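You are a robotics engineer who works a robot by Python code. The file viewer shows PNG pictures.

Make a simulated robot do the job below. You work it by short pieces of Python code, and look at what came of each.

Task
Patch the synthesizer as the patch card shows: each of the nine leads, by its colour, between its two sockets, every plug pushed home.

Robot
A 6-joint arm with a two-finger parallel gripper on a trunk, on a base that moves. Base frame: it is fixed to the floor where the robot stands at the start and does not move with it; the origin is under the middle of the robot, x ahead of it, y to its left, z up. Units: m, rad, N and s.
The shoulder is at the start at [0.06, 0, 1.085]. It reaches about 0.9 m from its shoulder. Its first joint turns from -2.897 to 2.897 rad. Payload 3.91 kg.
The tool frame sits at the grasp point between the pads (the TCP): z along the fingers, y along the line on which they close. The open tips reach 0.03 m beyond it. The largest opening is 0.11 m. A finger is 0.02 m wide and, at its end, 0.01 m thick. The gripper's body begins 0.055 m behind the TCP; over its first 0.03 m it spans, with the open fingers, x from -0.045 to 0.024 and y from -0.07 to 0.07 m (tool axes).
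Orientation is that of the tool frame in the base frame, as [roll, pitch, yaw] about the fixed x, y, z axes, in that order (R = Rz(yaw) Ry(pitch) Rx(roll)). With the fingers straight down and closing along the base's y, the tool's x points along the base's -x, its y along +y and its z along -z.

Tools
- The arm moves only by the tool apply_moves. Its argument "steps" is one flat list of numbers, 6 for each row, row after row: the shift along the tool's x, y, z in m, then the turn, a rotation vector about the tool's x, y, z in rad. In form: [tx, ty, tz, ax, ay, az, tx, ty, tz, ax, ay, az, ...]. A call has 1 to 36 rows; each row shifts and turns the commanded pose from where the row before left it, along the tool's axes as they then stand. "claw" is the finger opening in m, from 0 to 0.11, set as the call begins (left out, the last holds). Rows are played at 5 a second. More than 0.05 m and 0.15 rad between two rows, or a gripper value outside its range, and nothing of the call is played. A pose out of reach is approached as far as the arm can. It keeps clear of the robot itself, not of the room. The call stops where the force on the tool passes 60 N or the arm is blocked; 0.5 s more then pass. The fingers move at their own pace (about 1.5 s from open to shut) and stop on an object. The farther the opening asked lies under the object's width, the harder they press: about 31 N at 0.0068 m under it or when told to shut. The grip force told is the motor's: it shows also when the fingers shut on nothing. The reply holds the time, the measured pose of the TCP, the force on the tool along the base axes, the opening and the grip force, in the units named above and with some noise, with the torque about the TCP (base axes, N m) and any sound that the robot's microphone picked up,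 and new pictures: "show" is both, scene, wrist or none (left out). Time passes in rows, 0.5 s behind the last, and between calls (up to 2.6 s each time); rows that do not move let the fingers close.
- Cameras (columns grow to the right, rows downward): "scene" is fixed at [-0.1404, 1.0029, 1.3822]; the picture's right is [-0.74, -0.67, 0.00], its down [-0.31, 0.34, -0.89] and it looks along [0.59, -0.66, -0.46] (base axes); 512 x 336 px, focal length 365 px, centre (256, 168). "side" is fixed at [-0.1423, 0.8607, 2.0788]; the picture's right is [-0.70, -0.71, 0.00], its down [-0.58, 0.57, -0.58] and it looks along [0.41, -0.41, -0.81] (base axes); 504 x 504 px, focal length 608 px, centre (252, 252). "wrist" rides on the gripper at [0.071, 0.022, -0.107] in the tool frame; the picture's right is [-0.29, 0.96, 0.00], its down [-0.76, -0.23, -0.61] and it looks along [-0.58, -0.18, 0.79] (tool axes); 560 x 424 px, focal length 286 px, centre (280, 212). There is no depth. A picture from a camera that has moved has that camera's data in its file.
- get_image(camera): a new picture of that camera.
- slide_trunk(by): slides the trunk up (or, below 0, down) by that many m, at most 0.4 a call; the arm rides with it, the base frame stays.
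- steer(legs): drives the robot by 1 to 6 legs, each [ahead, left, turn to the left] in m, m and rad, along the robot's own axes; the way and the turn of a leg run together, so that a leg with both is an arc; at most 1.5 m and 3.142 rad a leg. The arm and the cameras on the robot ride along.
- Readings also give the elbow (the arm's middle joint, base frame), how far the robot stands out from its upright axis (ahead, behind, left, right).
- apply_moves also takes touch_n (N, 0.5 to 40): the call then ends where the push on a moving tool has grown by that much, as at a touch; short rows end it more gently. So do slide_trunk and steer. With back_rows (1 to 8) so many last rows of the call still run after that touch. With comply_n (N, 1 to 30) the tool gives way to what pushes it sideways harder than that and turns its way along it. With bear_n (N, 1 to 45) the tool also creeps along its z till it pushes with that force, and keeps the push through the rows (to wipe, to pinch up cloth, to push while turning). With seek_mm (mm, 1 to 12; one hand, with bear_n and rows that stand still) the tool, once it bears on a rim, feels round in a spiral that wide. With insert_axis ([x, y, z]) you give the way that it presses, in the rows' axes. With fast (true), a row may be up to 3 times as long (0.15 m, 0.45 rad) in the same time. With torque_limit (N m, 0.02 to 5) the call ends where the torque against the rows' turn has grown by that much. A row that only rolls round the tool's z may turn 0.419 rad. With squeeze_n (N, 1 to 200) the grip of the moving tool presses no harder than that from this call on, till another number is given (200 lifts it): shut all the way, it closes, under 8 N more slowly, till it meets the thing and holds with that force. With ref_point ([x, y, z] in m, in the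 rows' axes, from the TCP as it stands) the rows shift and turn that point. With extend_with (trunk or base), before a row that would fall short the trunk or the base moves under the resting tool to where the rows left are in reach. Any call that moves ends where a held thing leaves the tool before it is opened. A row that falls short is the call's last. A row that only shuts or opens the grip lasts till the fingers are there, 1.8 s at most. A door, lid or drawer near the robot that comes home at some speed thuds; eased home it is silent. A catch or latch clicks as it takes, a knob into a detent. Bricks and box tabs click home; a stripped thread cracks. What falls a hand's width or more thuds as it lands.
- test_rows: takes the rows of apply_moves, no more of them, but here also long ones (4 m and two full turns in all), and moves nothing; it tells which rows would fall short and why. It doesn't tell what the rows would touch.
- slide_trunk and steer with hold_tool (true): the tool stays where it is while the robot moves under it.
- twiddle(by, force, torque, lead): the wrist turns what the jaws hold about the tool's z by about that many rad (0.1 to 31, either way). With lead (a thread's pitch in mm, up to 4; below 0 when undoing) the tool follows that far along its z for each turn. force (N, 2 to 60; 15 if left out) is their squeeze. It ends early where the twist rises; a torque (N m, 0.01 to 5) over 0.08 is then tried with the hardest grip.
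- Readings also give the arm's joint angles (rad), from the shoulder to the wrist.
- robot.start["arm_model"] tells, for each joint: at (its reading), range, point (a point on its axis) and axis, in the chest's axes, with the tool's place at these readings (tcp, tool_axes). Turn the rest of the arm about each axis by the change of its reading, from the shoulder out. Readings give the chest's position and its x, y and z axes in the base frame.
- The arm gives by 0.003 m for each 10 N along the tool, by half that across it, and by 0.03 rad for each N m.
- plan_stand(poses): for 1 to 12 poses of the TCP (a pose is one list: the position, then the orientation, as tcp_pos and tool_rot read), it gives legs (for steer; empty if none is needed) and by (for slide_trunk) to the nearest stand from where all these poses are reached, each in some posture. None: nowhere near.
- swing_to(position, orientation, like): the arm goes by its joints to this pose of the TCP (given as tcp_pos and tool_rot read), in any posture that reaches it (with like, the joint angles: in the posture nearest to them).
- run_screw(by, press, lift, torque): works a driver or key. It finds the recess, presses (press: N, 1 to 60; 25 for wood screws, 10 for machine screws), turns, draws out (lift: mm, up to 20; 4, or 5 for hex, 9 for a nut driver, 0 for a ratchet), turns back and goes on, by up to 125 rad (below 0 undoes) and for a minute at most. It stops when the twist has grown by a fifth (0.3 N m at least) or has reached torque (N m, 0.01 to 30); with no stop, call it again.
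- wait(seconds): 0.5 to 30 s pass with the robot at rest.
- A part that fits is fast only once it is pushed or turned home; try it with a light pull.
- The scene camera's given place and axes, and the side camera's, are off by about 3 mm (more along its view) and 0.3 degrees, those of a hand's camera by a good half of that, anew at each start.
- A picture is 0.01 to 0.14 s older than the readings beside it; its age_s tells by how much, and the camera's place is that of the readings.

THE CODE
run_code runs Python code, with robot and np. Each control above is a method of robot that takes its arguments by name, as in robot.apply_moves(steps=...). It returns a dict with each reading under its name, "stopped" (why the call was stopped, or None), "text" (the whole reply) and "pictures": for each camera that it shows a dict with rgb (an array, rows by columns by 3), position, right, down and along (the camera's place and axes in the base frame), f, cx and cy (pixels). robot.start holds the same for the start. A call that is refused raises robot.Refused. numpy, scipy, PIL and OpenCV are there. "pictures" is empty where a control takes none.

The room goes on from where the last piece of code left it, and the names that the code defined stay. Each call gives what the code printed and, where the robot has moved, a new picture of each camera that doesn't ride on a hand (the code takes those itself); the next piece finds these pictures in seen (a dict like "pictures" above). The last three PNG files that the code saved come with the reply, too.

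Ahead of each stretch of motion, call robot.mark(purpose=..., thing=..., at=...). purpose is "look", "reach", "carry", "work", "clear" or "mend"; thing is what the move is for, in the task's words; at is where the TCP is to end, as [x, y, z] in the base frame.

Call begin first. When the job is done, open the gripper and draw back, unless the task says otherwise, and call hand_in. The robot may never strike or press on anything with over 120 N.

Request:
begin()

```text
The code runs in /workdir/runs/start0.
time_s: 0.0
tcp_pos: [0.3802, -0.1191, 1.2363]
tool_rot: [3.141, 0.0, -3.141]
contact_force: [0.2, 0.2, -0.2]
moment: [0.0, -0.02, 0.0]
width: 0.1098
finger_force: 0.0
joint angles: [0.358, 0.093, 0.0, 1.415, 0.0, 1.634, -0.358]
elbow: [0.0648, 0.0003, 1.4491]
trunk travel left (down, up): [-0.525, 0.065]
robot x, y, heading: [-0.0025, -0.0026, 0.001]
stands out: [0.429, 0.296, 0.296, 0.296]
chest position: [0.0005, 0.0008, 1.0848]
chest axes: [[1.0, 0.0, -0.0002], [0.0, 1.0, -0.0003], [0.0002, 0.0003, 1.0]]
at 0 s; pictures: scene, side
```

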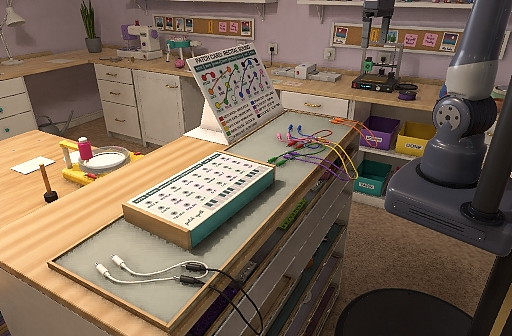

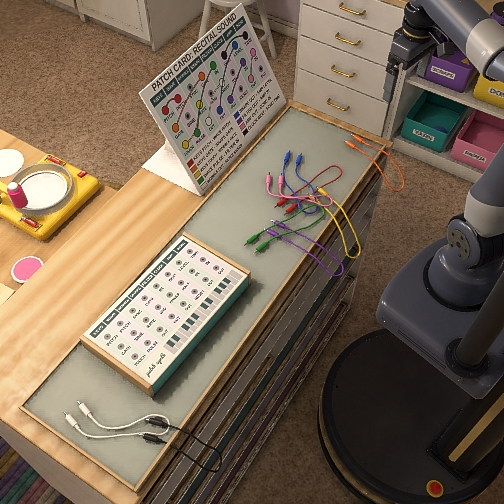

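```python
import numpy as np, cv2, json
from PIL import Image
print({k:(v if k!='pictures' else list(v.keys())) for k,v in robot.start.items()})
P={}
for c in ['scene','side','wrist']:
    r=robot.get_image(camera=c)
    P[c]=r['pictures'][c]
    print(c,{k:v for k,v in P[c].items() if k!='rgb'})
def save(img,name,box=None,s=3):
    if box is not None:
        x0,y0,x1,y1=box; img=img[y0:y1,x0:x1]
    im=cv2.resize(img,None,fx=s,fy=s,interpolation=cv2.INTER_CUBIC)
    Image.fromarray(im).save(name)
save(P['side']['rgb'],'side.png',s=3)
save(P['scene']['rgb'],'scene.png',s=3)
save(P['wrist']['rgb'],'wrist.png',s=2)
```

```text
{'stopped': None, 'text': 'time_s: 0.0\ntcp_pos: [0.3802, -0.1191, 1.2363]\ntool_rot: [3.141, 0.0, -3.141]\ncontact_force: [0.2, 0.2, -0.2]\nmoment: [0.0, -0.02, 0.0]\nwidth: 0.1098\nfinger_force: 0.0\njoint angles: [0.358, 0.093, 0.0, 1.415, 0.0, 1.634, -0.358]\nelbow: [0.0648, 0.0003, 1.4491]\ntrunk travel left (down, up): [-0.525, 0.065]\nrobot x, y, heading: [-0.0025, -0.0026, 0.001]\nstands out: [0.429, 0.296, 0.296, 0.296]\nchest position: [0.0005, 0.0008, 1.0848]\nchest axes: [[1.0, 0.0, -0.0002], [0.0, 1.0, -0.0003], [0.0002, 0.0003, 1.0]]', 'time_s': 0.0, 'tcp_pos': [0.3802, -0.1191, 1.2363], 'tool_rot': [3.141, 0.0, -3.141], 'contact_force': [0.2, 0.2, -0.2], 'moment': [0.0, -0.02, 0.0], 'width': 0.1098, 'finger_force': 0.0, 'joint angles': [0.358, 0.093, 0.0, 1.415, 0.0, 1.634, -0.358], 'elbow': [0.0648, 0.0003, 1.4491], 'trunk travel left (down, up)': [-0.525, 0.065], 'robot x, y, heading': [-0.0025, -0.0026, 0.001], 'stands out': [0.429, 0.296, 0.296, 0.296], 'chest position': [0.0005, 0.0008, 1.0848], 'chest axes': [[1.0, 0.0, -0.0002], [0.0, 1.0, -0.0003], [0.0002, 0.0003, 1.0]], 'pictures': ['scene', 'wrist', 'side'], 'arm_model': {'at':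 [0.35744, 0.0918, 0.0, 1.41546, 0.0, 1.63433, -0.35762], 'range': [[-2.86234, 2.86234], [-1.46608, 2.05949], [0.0, 0.0], [0.03491, 2.6529], [-2.86234, 2.86234], [-2.00713, 2.00713], [-3.00197, 3.00197]], 'point': [[0.0598, -0.0002, -0.1655], [0.0598, -0.0003, 0.0002], [0.0691, -0.0038, 0.1089], [0.063, -0.0016, 0.3654], [0.1653, -0.0398, 0.3423], [0.3789, -0.1196, 0.3568], [0.3789, -0.1196, 0.2868]], 'axis': [[0.0002, 0.0003, -1.0], [0.3499, 0.9368, 0.0003], [0.0, 0.0, 0.0], [0.3499, 0.9368, 0.0003], [0.9349, -0.3492, 0.0636], [0.3499, 0.9368, 0.0003], [0.0002, 0.0002, -1.0]], 'slides': [False, False, False, False, False, False, False], 'tcp': [0.3789, -0.1196, 0.1518], 'tool_axes': [[-1.0, 0.0, -0.0002], [0.0, 1.0, 0.0002], [0.0002, 0.0002, -1.0]]}}
scene {'position': array([-0.1404,  1.0029,  1.3822]), 'right': array([-0.745, -0.667,  0.   ]), 'down': array([-0.3055,  0.3412, -0.889 ]), 'along': array([ 0.593 , -0.6623, -0.458 ]), 'f': 364.8, 'cx': 256.0, 'cy': 168.0, 'age_s': 0.115}
side {'position': array([-0.1423,  0.8607,  2.0788]), 'right': array([-0.7035, -0.7107,  0.    ]), 'down': array([-0.5785,  0.5726, -0.581 ]), 'along': array([ 0.4129, -0.4087, -0.8139]), 'f': 608.2, 'cx': 252.0, 'cy': 252.0, 'age_s': 0.111}
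wrist {'position': array([ 0.3078, -0.0972,  1.3435]), 'right': array([ 2.904e-01,  9.569e-01, -4.000e-04]), 'down': array([ 0.7603, -0.2306,  0.6073]), 'along': array([ 0.581 , -0.1766, -0.7945]), 'f': 285.7, 'cx': 280.0, 'cy': 212.0, 'age_s': 0.043}
at 0 s; pictures: side.png, scene.png, wrist.png
```

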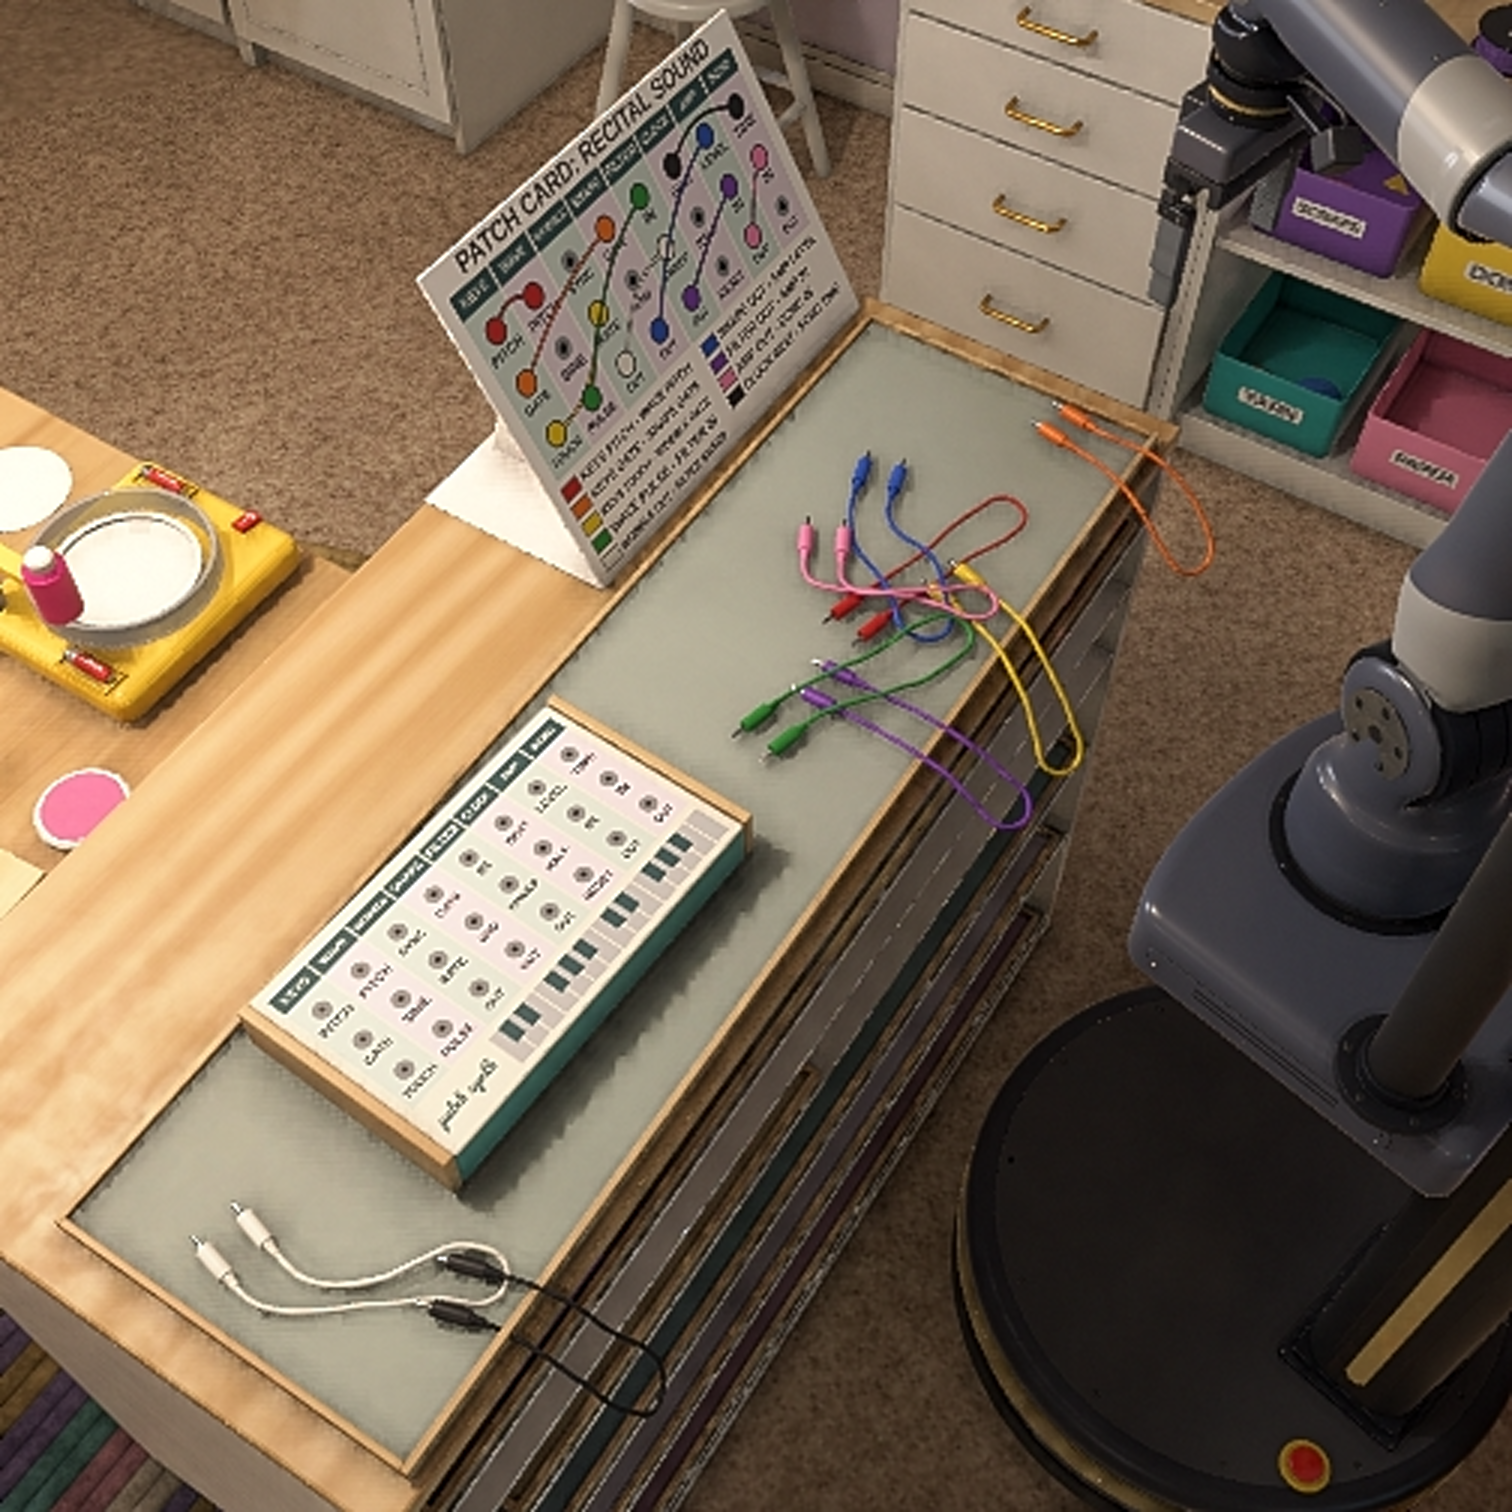

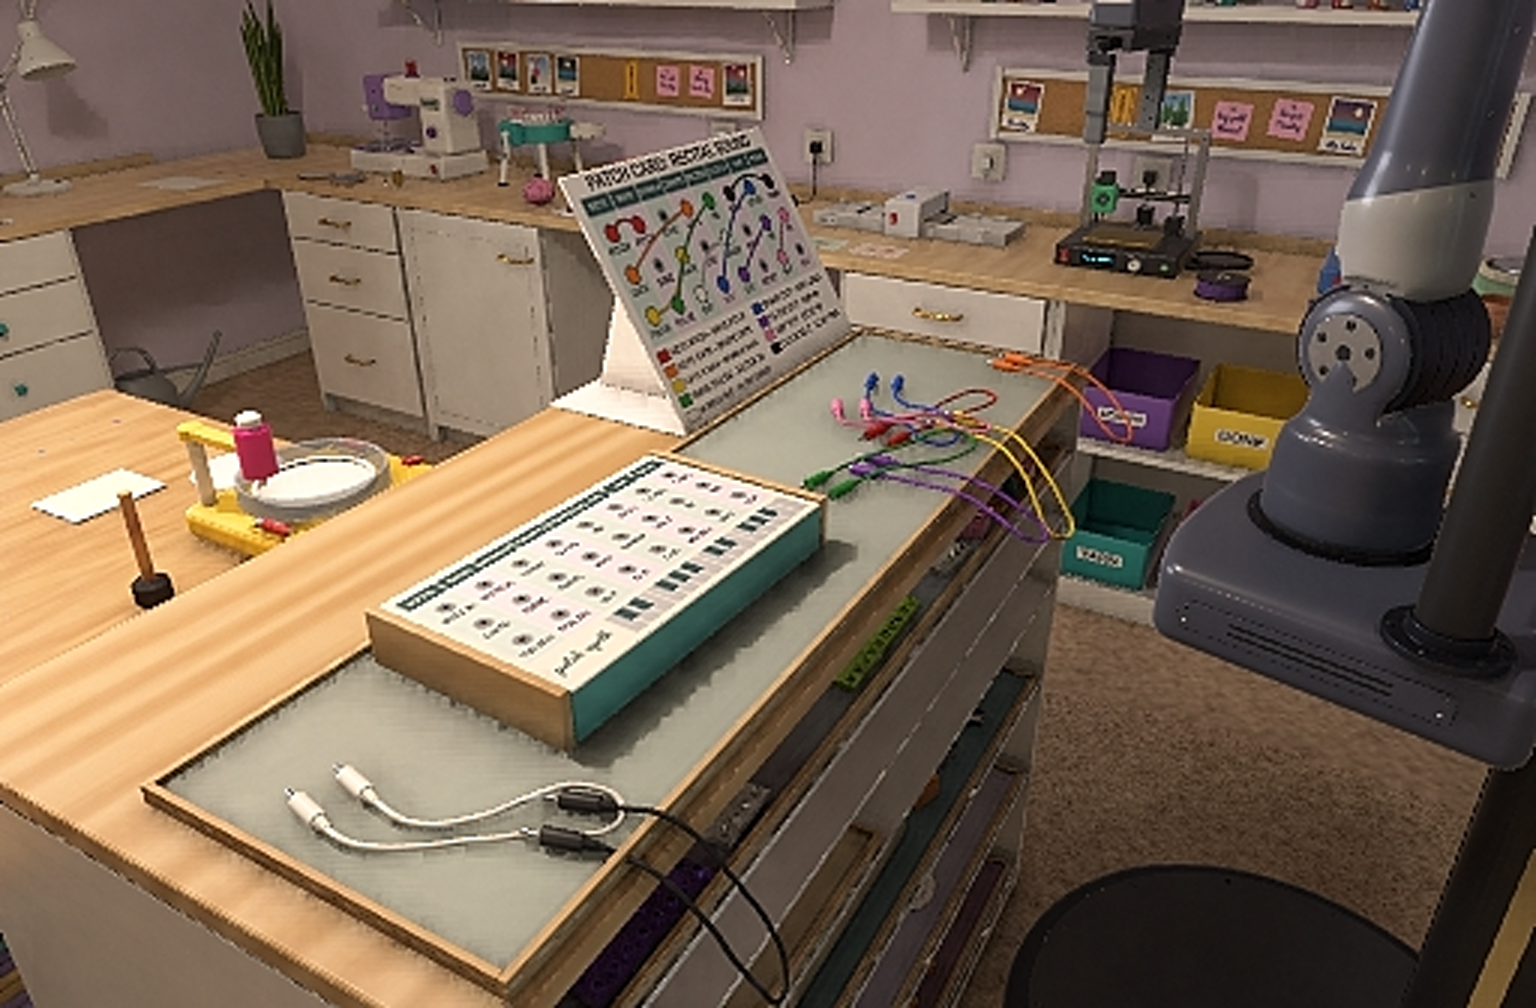

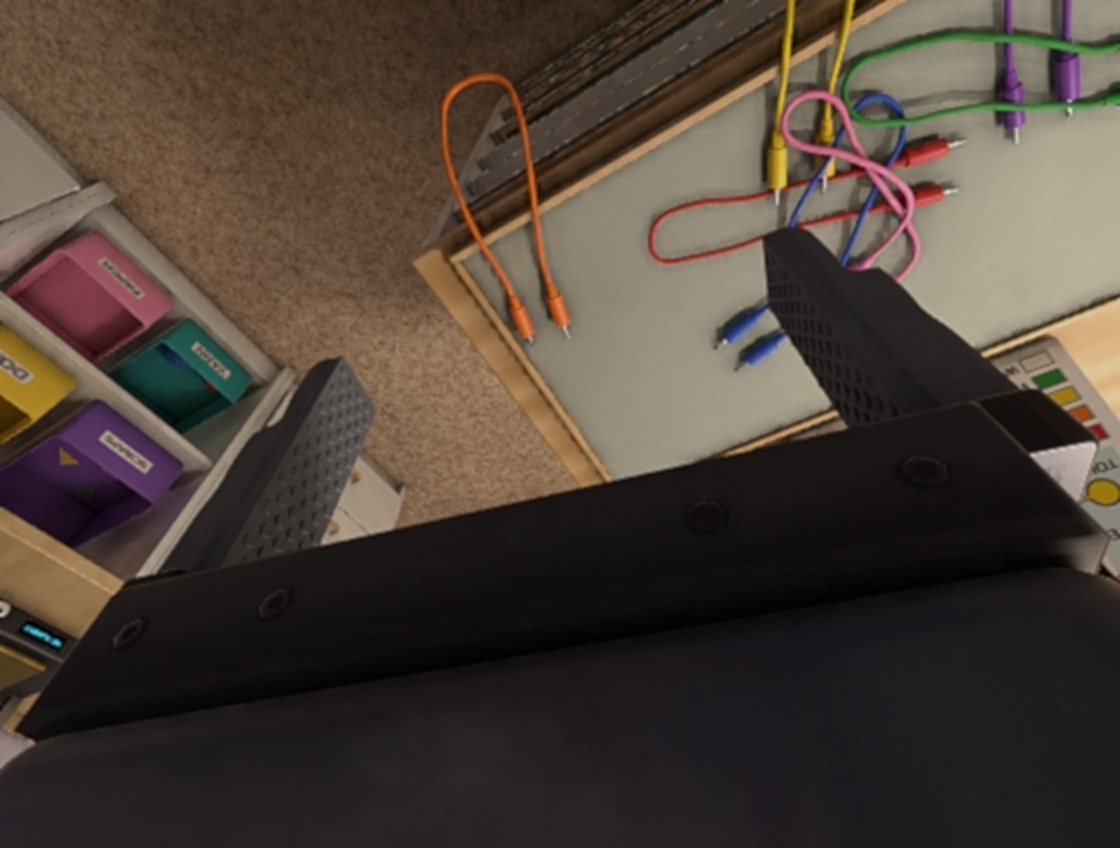

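```python
def avgpic(c,n=6):
    L=[robot.get_image(camera=c)['pictures'][c] for i in range(n)]
    p=dict(L[0]); p['rgb']=np.clip(np.mean([l['rgb'].astype(float) for l in L],0),0,255).astype(np.uint8)
    return p
P0={c:avgpic(c) for c in ['scene','side','wrist']}
def ray(p,u,v):
    d=p['along']+p['right']*(u-p['cx'])/p['f']+p['down']*(v-p['cy'])/p['f']
    return np.array(p['position']),d/np.linalg.norm(d)
def proj(p,X):
    d=np.asarray(X)-p['position']
    z=d@p['along']
    return np.stack([p['cx']+p['f']*(d@p['right'])/z,p['cy']+p['f']*(d@p['down'])/z],-1)
def tri(*obs):
    A=np.zeros((3,3));b=np.zeros(3);R=[]
    for p,u,v in obs:
        o,d=ray(p,u,v);M=np.eye(3)-np.outer(d,d);A+=M;b+=M@o;R.append((o,M))
    X=np.linalg.solve(A,b)
    return X,[round(float(np.linalg.norm(M@(X-o))),4) for o,M in R]
def onz(p,u,v,z):
    o,d=ray(p,u,v);return o+d*(z-o[2])/d[2]
np.set_printoptions(precision=4,suppress=True,linewidth=160)
sd,sc,wr=P0['side'],P0['scene'],P0['wrist']
pairs={'tray_LF':((405,1478),(503,982)),'tray_LB':((57,1222),(143,790)),'tray_RB':((870,308),(860,330)),
'syn_LB':((241,1015),(367,613)),'syn_LF':((458,1158),(570,693)),'syn_RF':((750,818),(826,497)),'syn_RB':((555,697),(657,449)),
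'syn_LF_bot':((459,1190),(573,752)),
'card_TL':((417,277),(558,178)),'card_TR':((724,10),(757,127)),'card_BL':((603,587),(686,434)),
's00':((321,1009),(446,607)),'s20':((404,1070),(523,639)),'s07':((569,755),(671,475)),'s27':((648,804),(745,495)),
'white1':((215,1262),(306,808)),'white2':((254,1229),(352,783)),'black1':((470,1267),(585,802)),'black2':((457,1315),(568,839))}
for k,(a,b) in pairs.items():
    print(k,*tri((sd,a[0]/3,a[1]/3),(sc,b[0]/3,b[1]/3)))
save(sd['rgb'],'a.png',(130,0,300,200),7)
save(sd['rgb'],'b.png',(230,120,420,290),7)
save(sc['rgb'],'c.png',(180,35,290,150),9)
```

```text
tray_LF [0.213  0.8095 0.9156] [0.0008, 0.0008]
tray_LB [0.5092 0.8713 0.9051] [0.0015, 0.0015]
tray_RB [ 0.7572 -0.1895  0.8932] [0.0033, 0.0033]
syn_LB [0.5243 0.6993 0.9483] [0.0017, 0.0017]
syn_LF [0.3379 0.661  0.949 ] [0.0001, 0.0001]
syn_RF [0.3912 0.3362 0.9508] [0.0019, 0.0019]
syn_RB [0.5787 0.3633 0.9492] [0.0028, 0.0028]
syn_LF_bot [0.3374 0.6659 0.9038] [0.0019, 0.0019]
card_TL [0.8243 0.2643 1.1577] [0.0026, 0.0026]
card_TR [ 0.9151 -0.1498  1.156 ] [0.0024, 0.0024]
card_BL [0.6747 0.2327 0.8943] [0.0023, 0.0023]
s00 [0.4885 0.657  0.9486] [0.0022, 0.0022]
s20 [0.411  0.6455 0.95  ] [0.0019, 0.0019]
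s07 [0.5303 0.3913 0.9472] [0.0029, 0.0029]
s27 [0.4522 0.3788 0.9487] [0.005, 0.005]
white1 [0.4089 0.813  0.9121] [0.001, 0.001]
white2 [0.4103 0.7817 0.9104] [0.0007, 0.0007]
black1 [0.2883 0.6957 0.9107] [0.0018, 0.0018]
black2 [0.2699 0.7226 0.9117] [0.001, 0.001]
at 0 s; pictures: a.png, b.png, c.png
```

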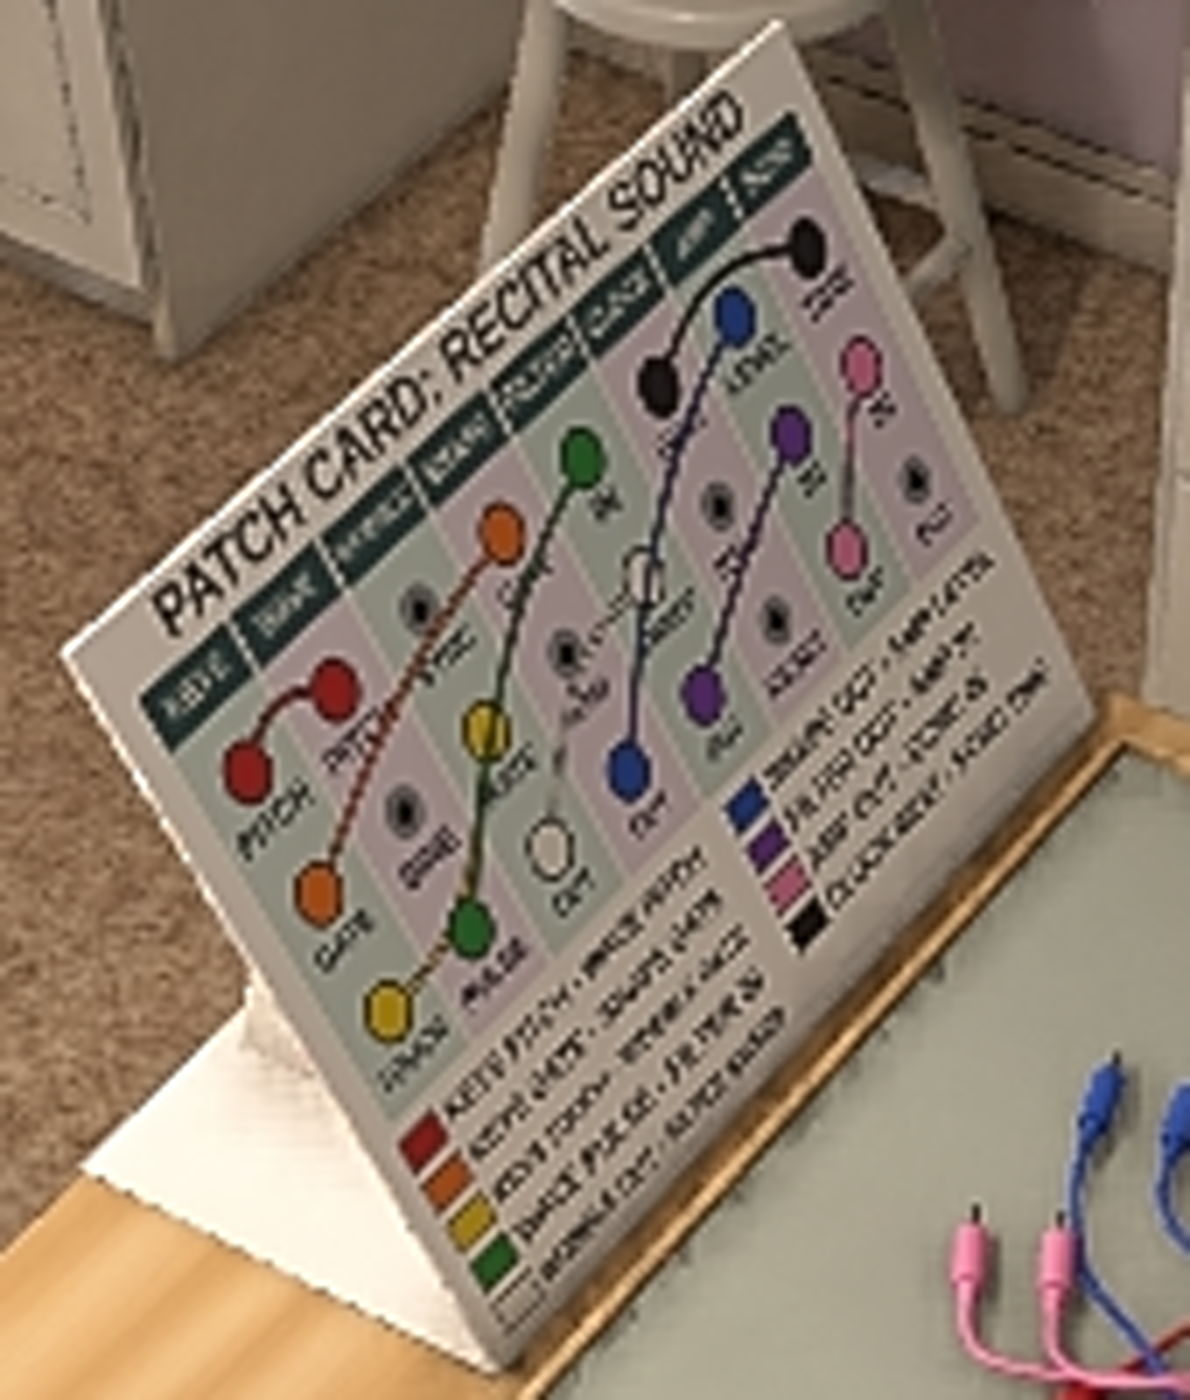

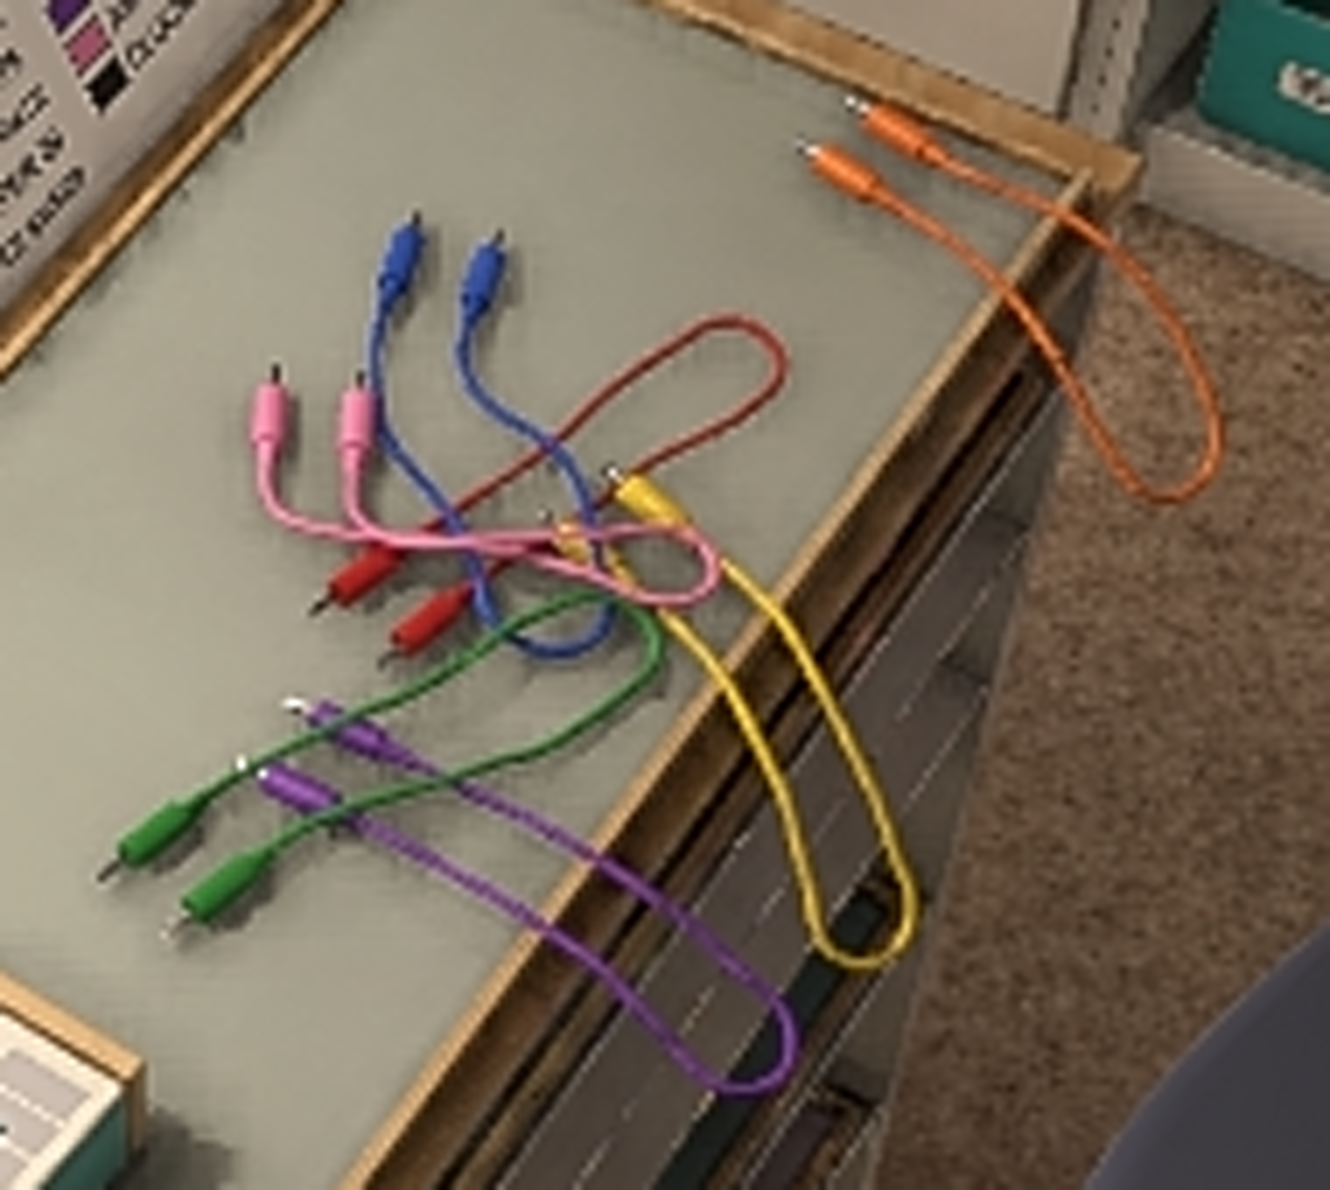

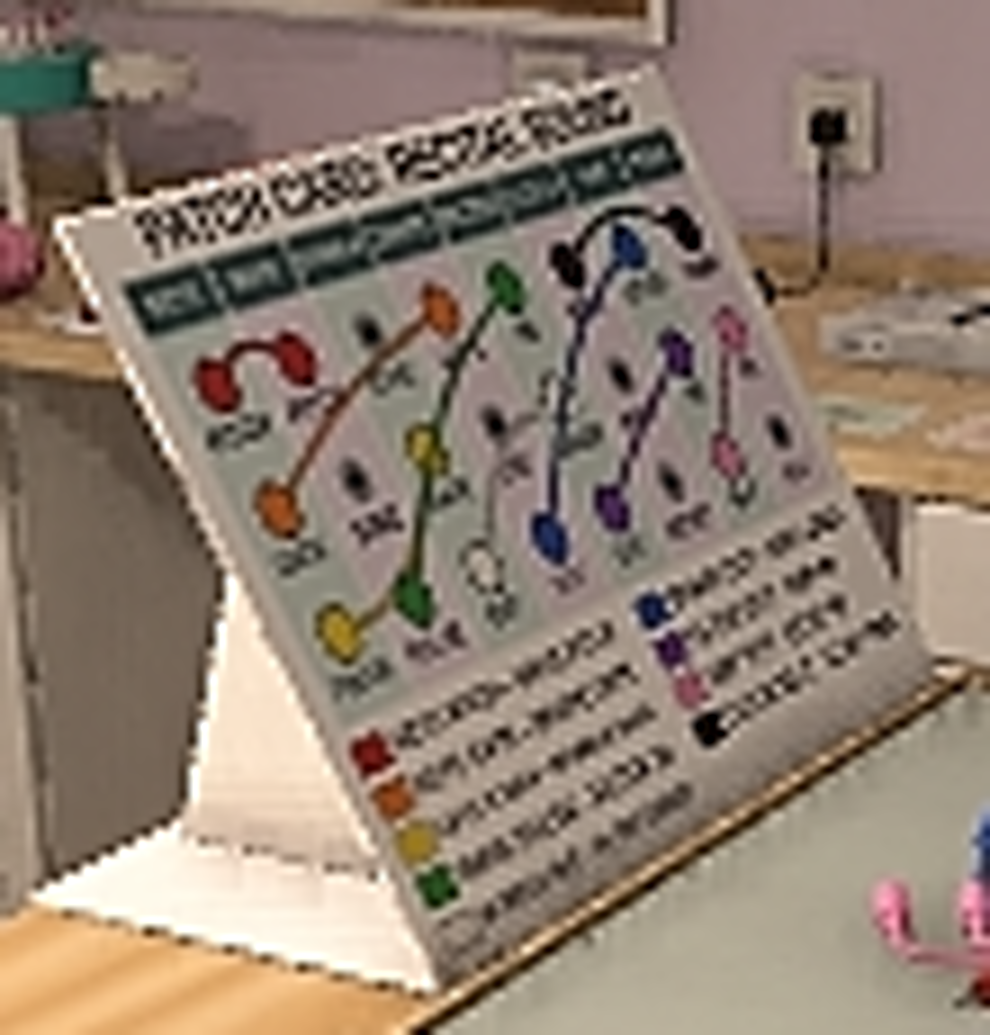

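```python
def topview(p,z,xr,yr,res=0.0005,grid=0.05,name=None):
    # image up = +x, image left = +y
    xs=np.arange(xr[1],xr[0],-res); ys=np.arange(yr[1],yr[0],-res)
    X,Y=np.meshgrid(xs,ys,indexing='ij')
    uv=proj(p,np.stack([X,Y,np.full_like(X,z)],-1))-0.5
    im=cv2.remap(p['rgb'],uv[...,0].astype(np.float32),uv[...,1].astype(np.float32),cv2.INTER_CUBIC)
    if grid:
        for x in np.arange(np.ceil(xr[0]/grid)*grid,xr[1],grid):
            r=int(round((xr[1]-x)/res)); cv2.line(im,(0,r),(12,r),(0,255,255),1); cv2.putText(im,'%.2f'%x,(14,r+4),0,0.4,(0,255,255),1)
            for y in np.arange(np.ceil(yr[0]/grid)*grid,yr[1],grid):
                c=int(round((yr[1]-y)/res)); cv2.drawMarker(im,(c,r),(0,255,255),cv2.MARKER_CROSS,5,1)
        for y in np.arange(np.ceil(yr[0]/grid)*grid,yr[1],grid):
            c=int(round((yr[1]-y)/res)); cv2.line(im,(c,0),(c,12),(0,255,255),1); cv2.putText(im,'%.2f'%y,(c-14,26),0,0.4,(0,255,255),1)
    if name: Image.fromarray(im).save(name)
    return im
topview(sd,0.908,(0.25,0.72),(-0.3,0.33),name='a.png')
save(wr['rgb'],'b.png',(310,0,560,200),6)
topview(sd,0.949,(0.3,0.62),(0.3,0.73),res=0.00033,name='c.png')
r=robot.get_image(camera='wrist'); print(r.keys()); print(r['text'])
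```

```text
dict_keys(['stopped', 'text', 'taken', 'pictures'])
taken
at 0 s; pictures: a.png, b.png, c.png
```

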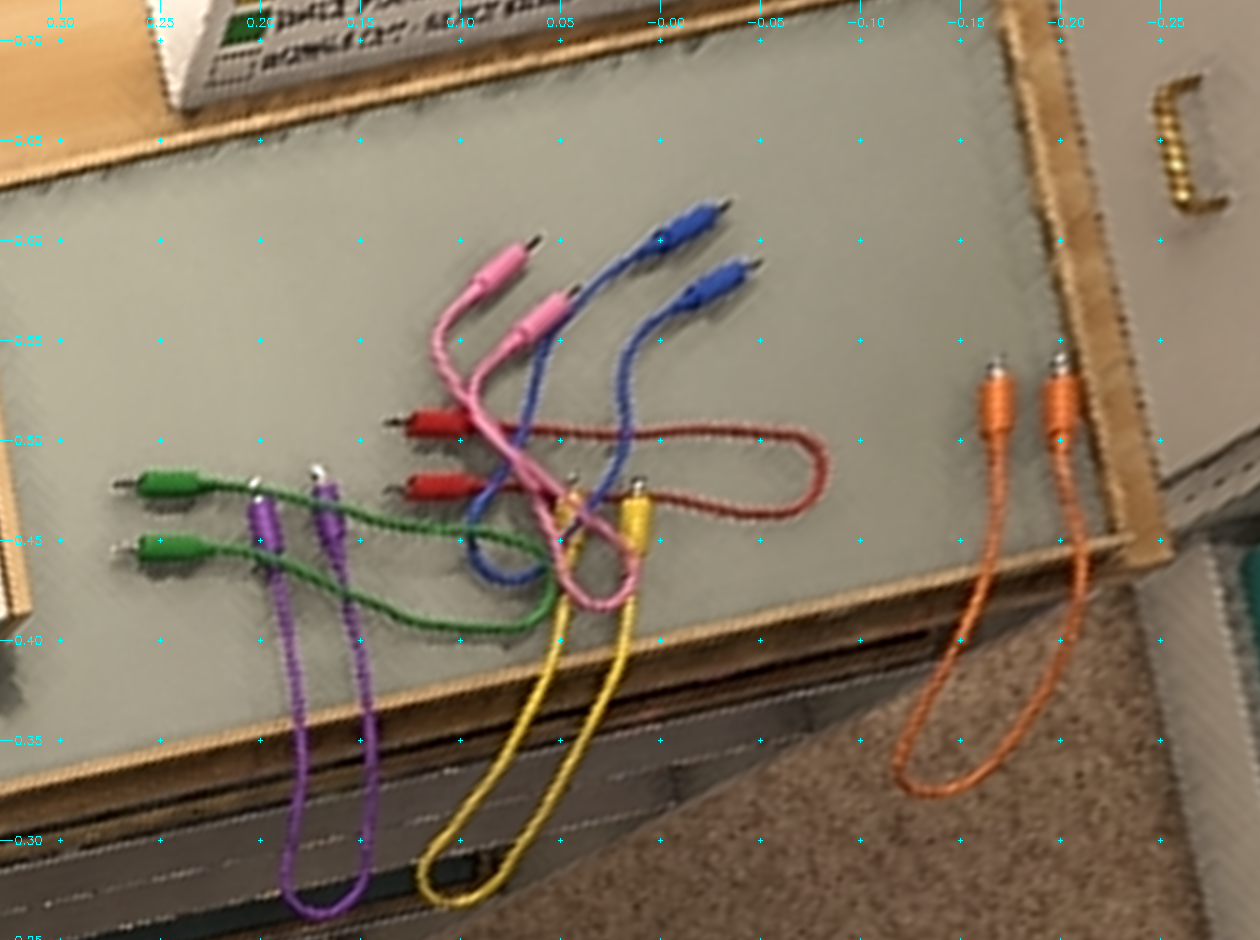

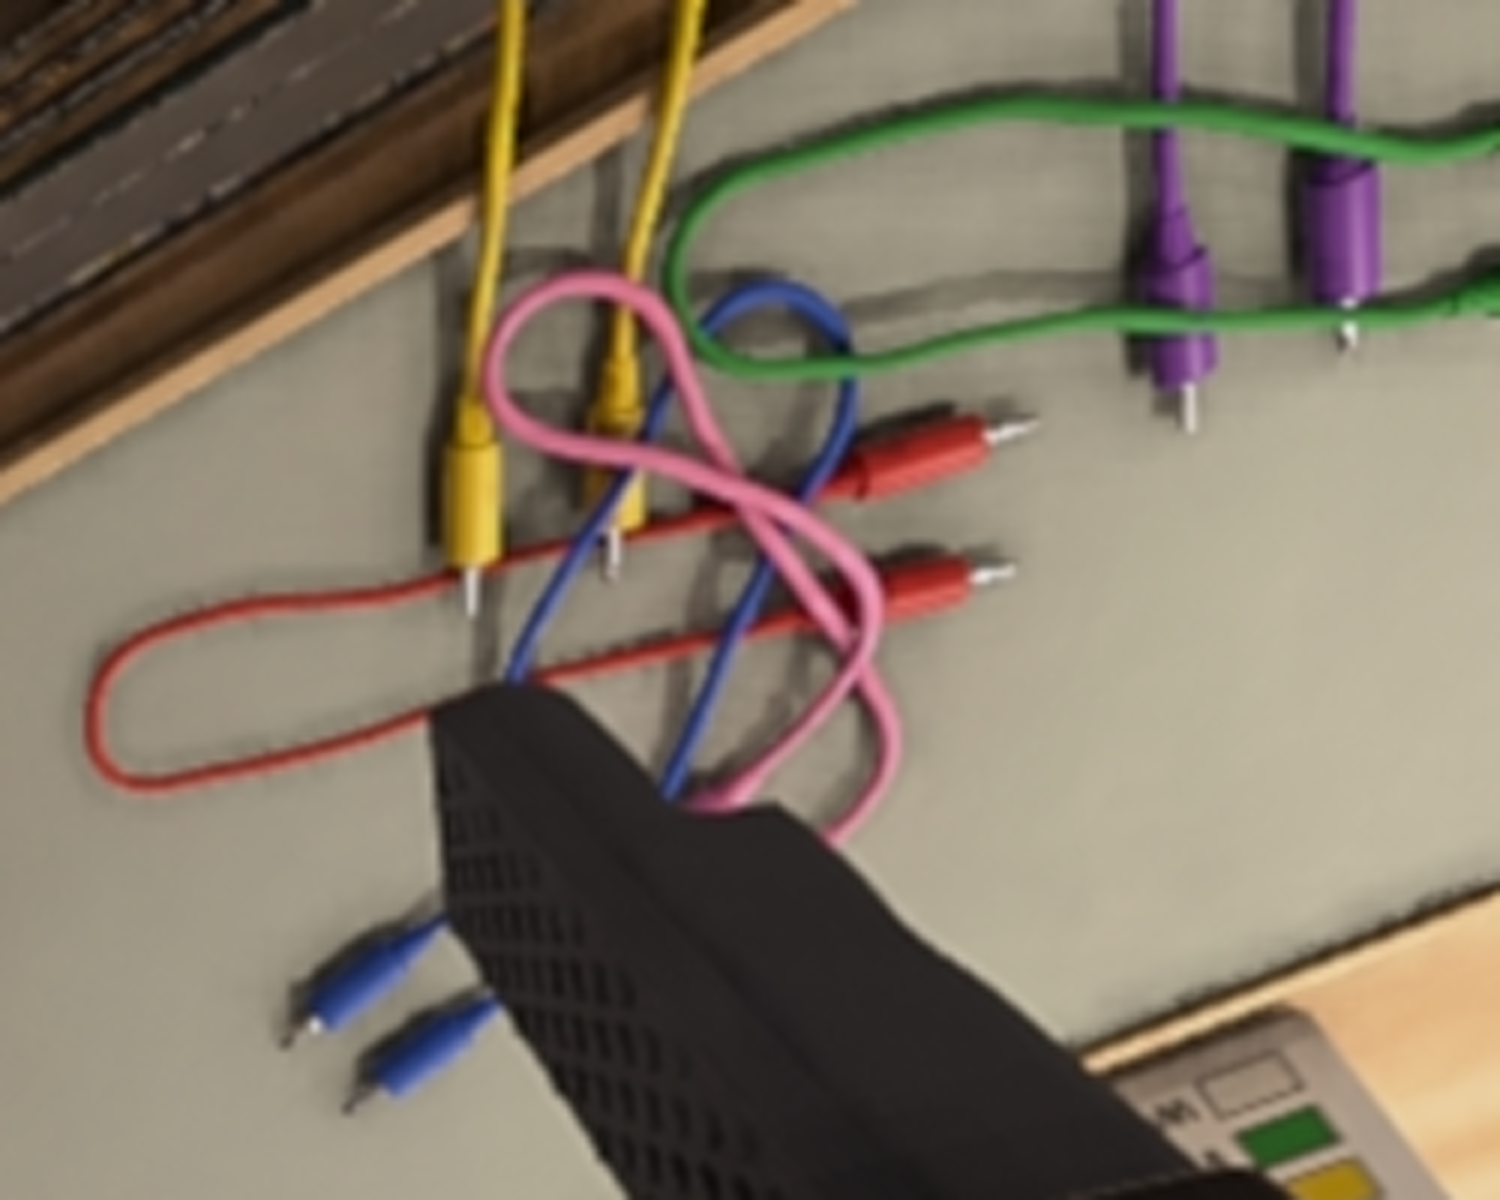

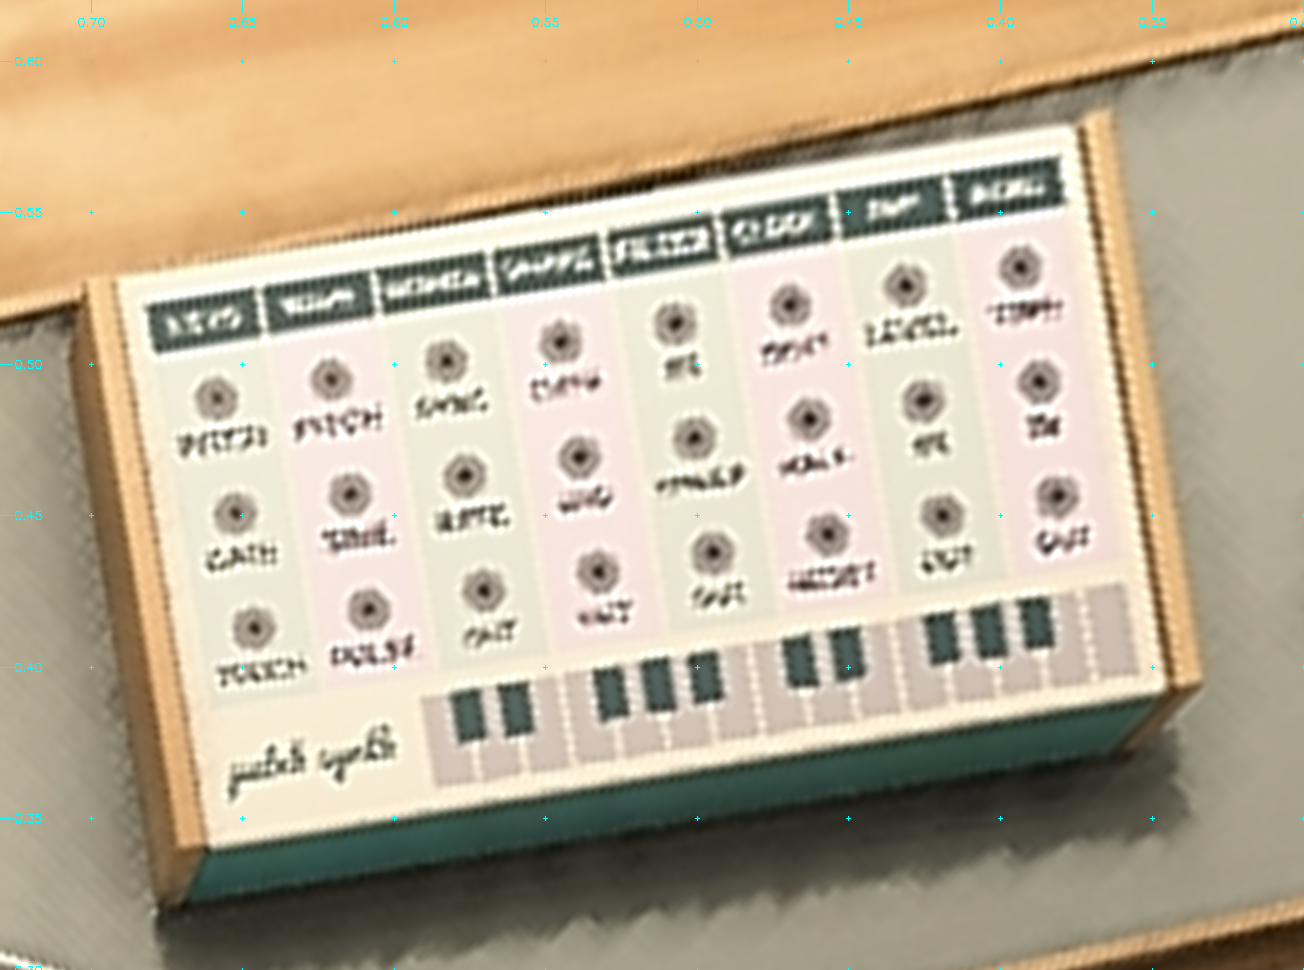

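```python
from scipy.spatial.transform import Rotation as Rot, Slerp
from scipy.optimize import least_squares
L=[robot.get_image(camera='wrist')['pictures']['wrist'] for i in range(6)]
for l in L: print(l['position'],l['along'],l['right'])
AM=robot.start['arm_model']
IDX=[0,1,3,4,5,6]
q_at=np.array(AM['at'])[IDX]; PT=np.array(AM['point'])[IDX]; AX=np.array(AM['axis'])[IDX]; AX/=np.linalg.norm(AX,axis=1)[:,None]
RNG=np.array(AM['range'])[IDX]
T_tcp=np.array(AM['tcp']); R_tcp=np.array(AM['tool_axes']).T
def fk(q,full=False):
    R=np.eye(3);t=np.zeros(3);pts=[]
    for i in range(6):
        Ri=Rot.from_rotvec(AX[i]*(q[i]-q_at[i])).as_matrix()
        pts.append(R@PT[i]+t)
        t=R@(PT[i]-Ri@PT[i])+t; R=R@Ri
    if full: return R@T_tcp+t,R@R_tcp,np.array(pts)
    return R@T_tcp+t,R@R_tcp
print(fk(q_at,True))
print(fk(np.zeros(6),True))
topview(sd,0.908,(0.1,0.55),(0.6,0.9),res=0.0004,name='a.png')
save(sc['rgb'],'b.png',(80,235,280,336),7)
save(sc['rgb'],'c.png',(255,105,385,190),10)
```

```text
[ 0.3078 -0.0972  1.3435] [ 0.581  -0.1766 -0.7945] [ 0.2904  0.9569 -0.0004]
[ 0.3078 -0.0972  1.3435] [ 0.581  -0.1766 -0.7945] [ 0.2904  0.9569 -0.0004]
[ 0.3078 -0.0972  1.3435] [ 0.581  -0.1766 -0.7945] [ 0.2904  0.9569 -0.0004]
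[ 0.3078 -0.0972  1.3435] [ 0.581  -0.1766 -0.7945] [ 0.2904  0.9569 -0.0004]
[ 0.3078 -0.0972  1.3435] [ 0.581  -0.1766 -0.7945] [ 0.2904  0.9569 -0.0004]
[ 0.3078 -0.0972  1.3435] [ 0.581  -0.1766 -0.7945] [ 0.2904  0.9569 -0.0004]
(array([ 0.3789, -0.1196,  0.1518]), array([[-1.    ,  0.    ,  0.0002],
       [ 0.    ,  1.    ,  0.0002],
       [-0.0002,  0.0002, -1.    ]]), array([[ 0.0598, -0.0002, -0.1655],
       [ 0.0598, -0.0003,  0.0002],
       [ 0.063 , -0.0016,  0.3654],
       [ 0.1653, -0.0398,  0.3423],
       [ 0.3789, -0.1196,  0.3568],
       [ 0.3789, -0.1196,  0.2868]]))
(array([ 0.0597, -0.0006,  0.9052]), array([[ 1.    , -0.0001, -0.0002],
       [ 0.0001,  1.    , -0.0003],
       [ 0.0002,  0.0003,  1.    ]]), array([[ 0.0598, -0.0002, -0.1655],
       [ 0.0598, -0.0003,  0.0002],
       [ 0.0297, -0.0004,  0.3642],
       [ 0.0597, -0.0004,  0.4717],
       [ 0.0597, -0.0005,  0.7002],
       [ 0.0597, -0.0005,  0.7702]]))
at 0 s; pictures: a.png, b.png, c.png
```

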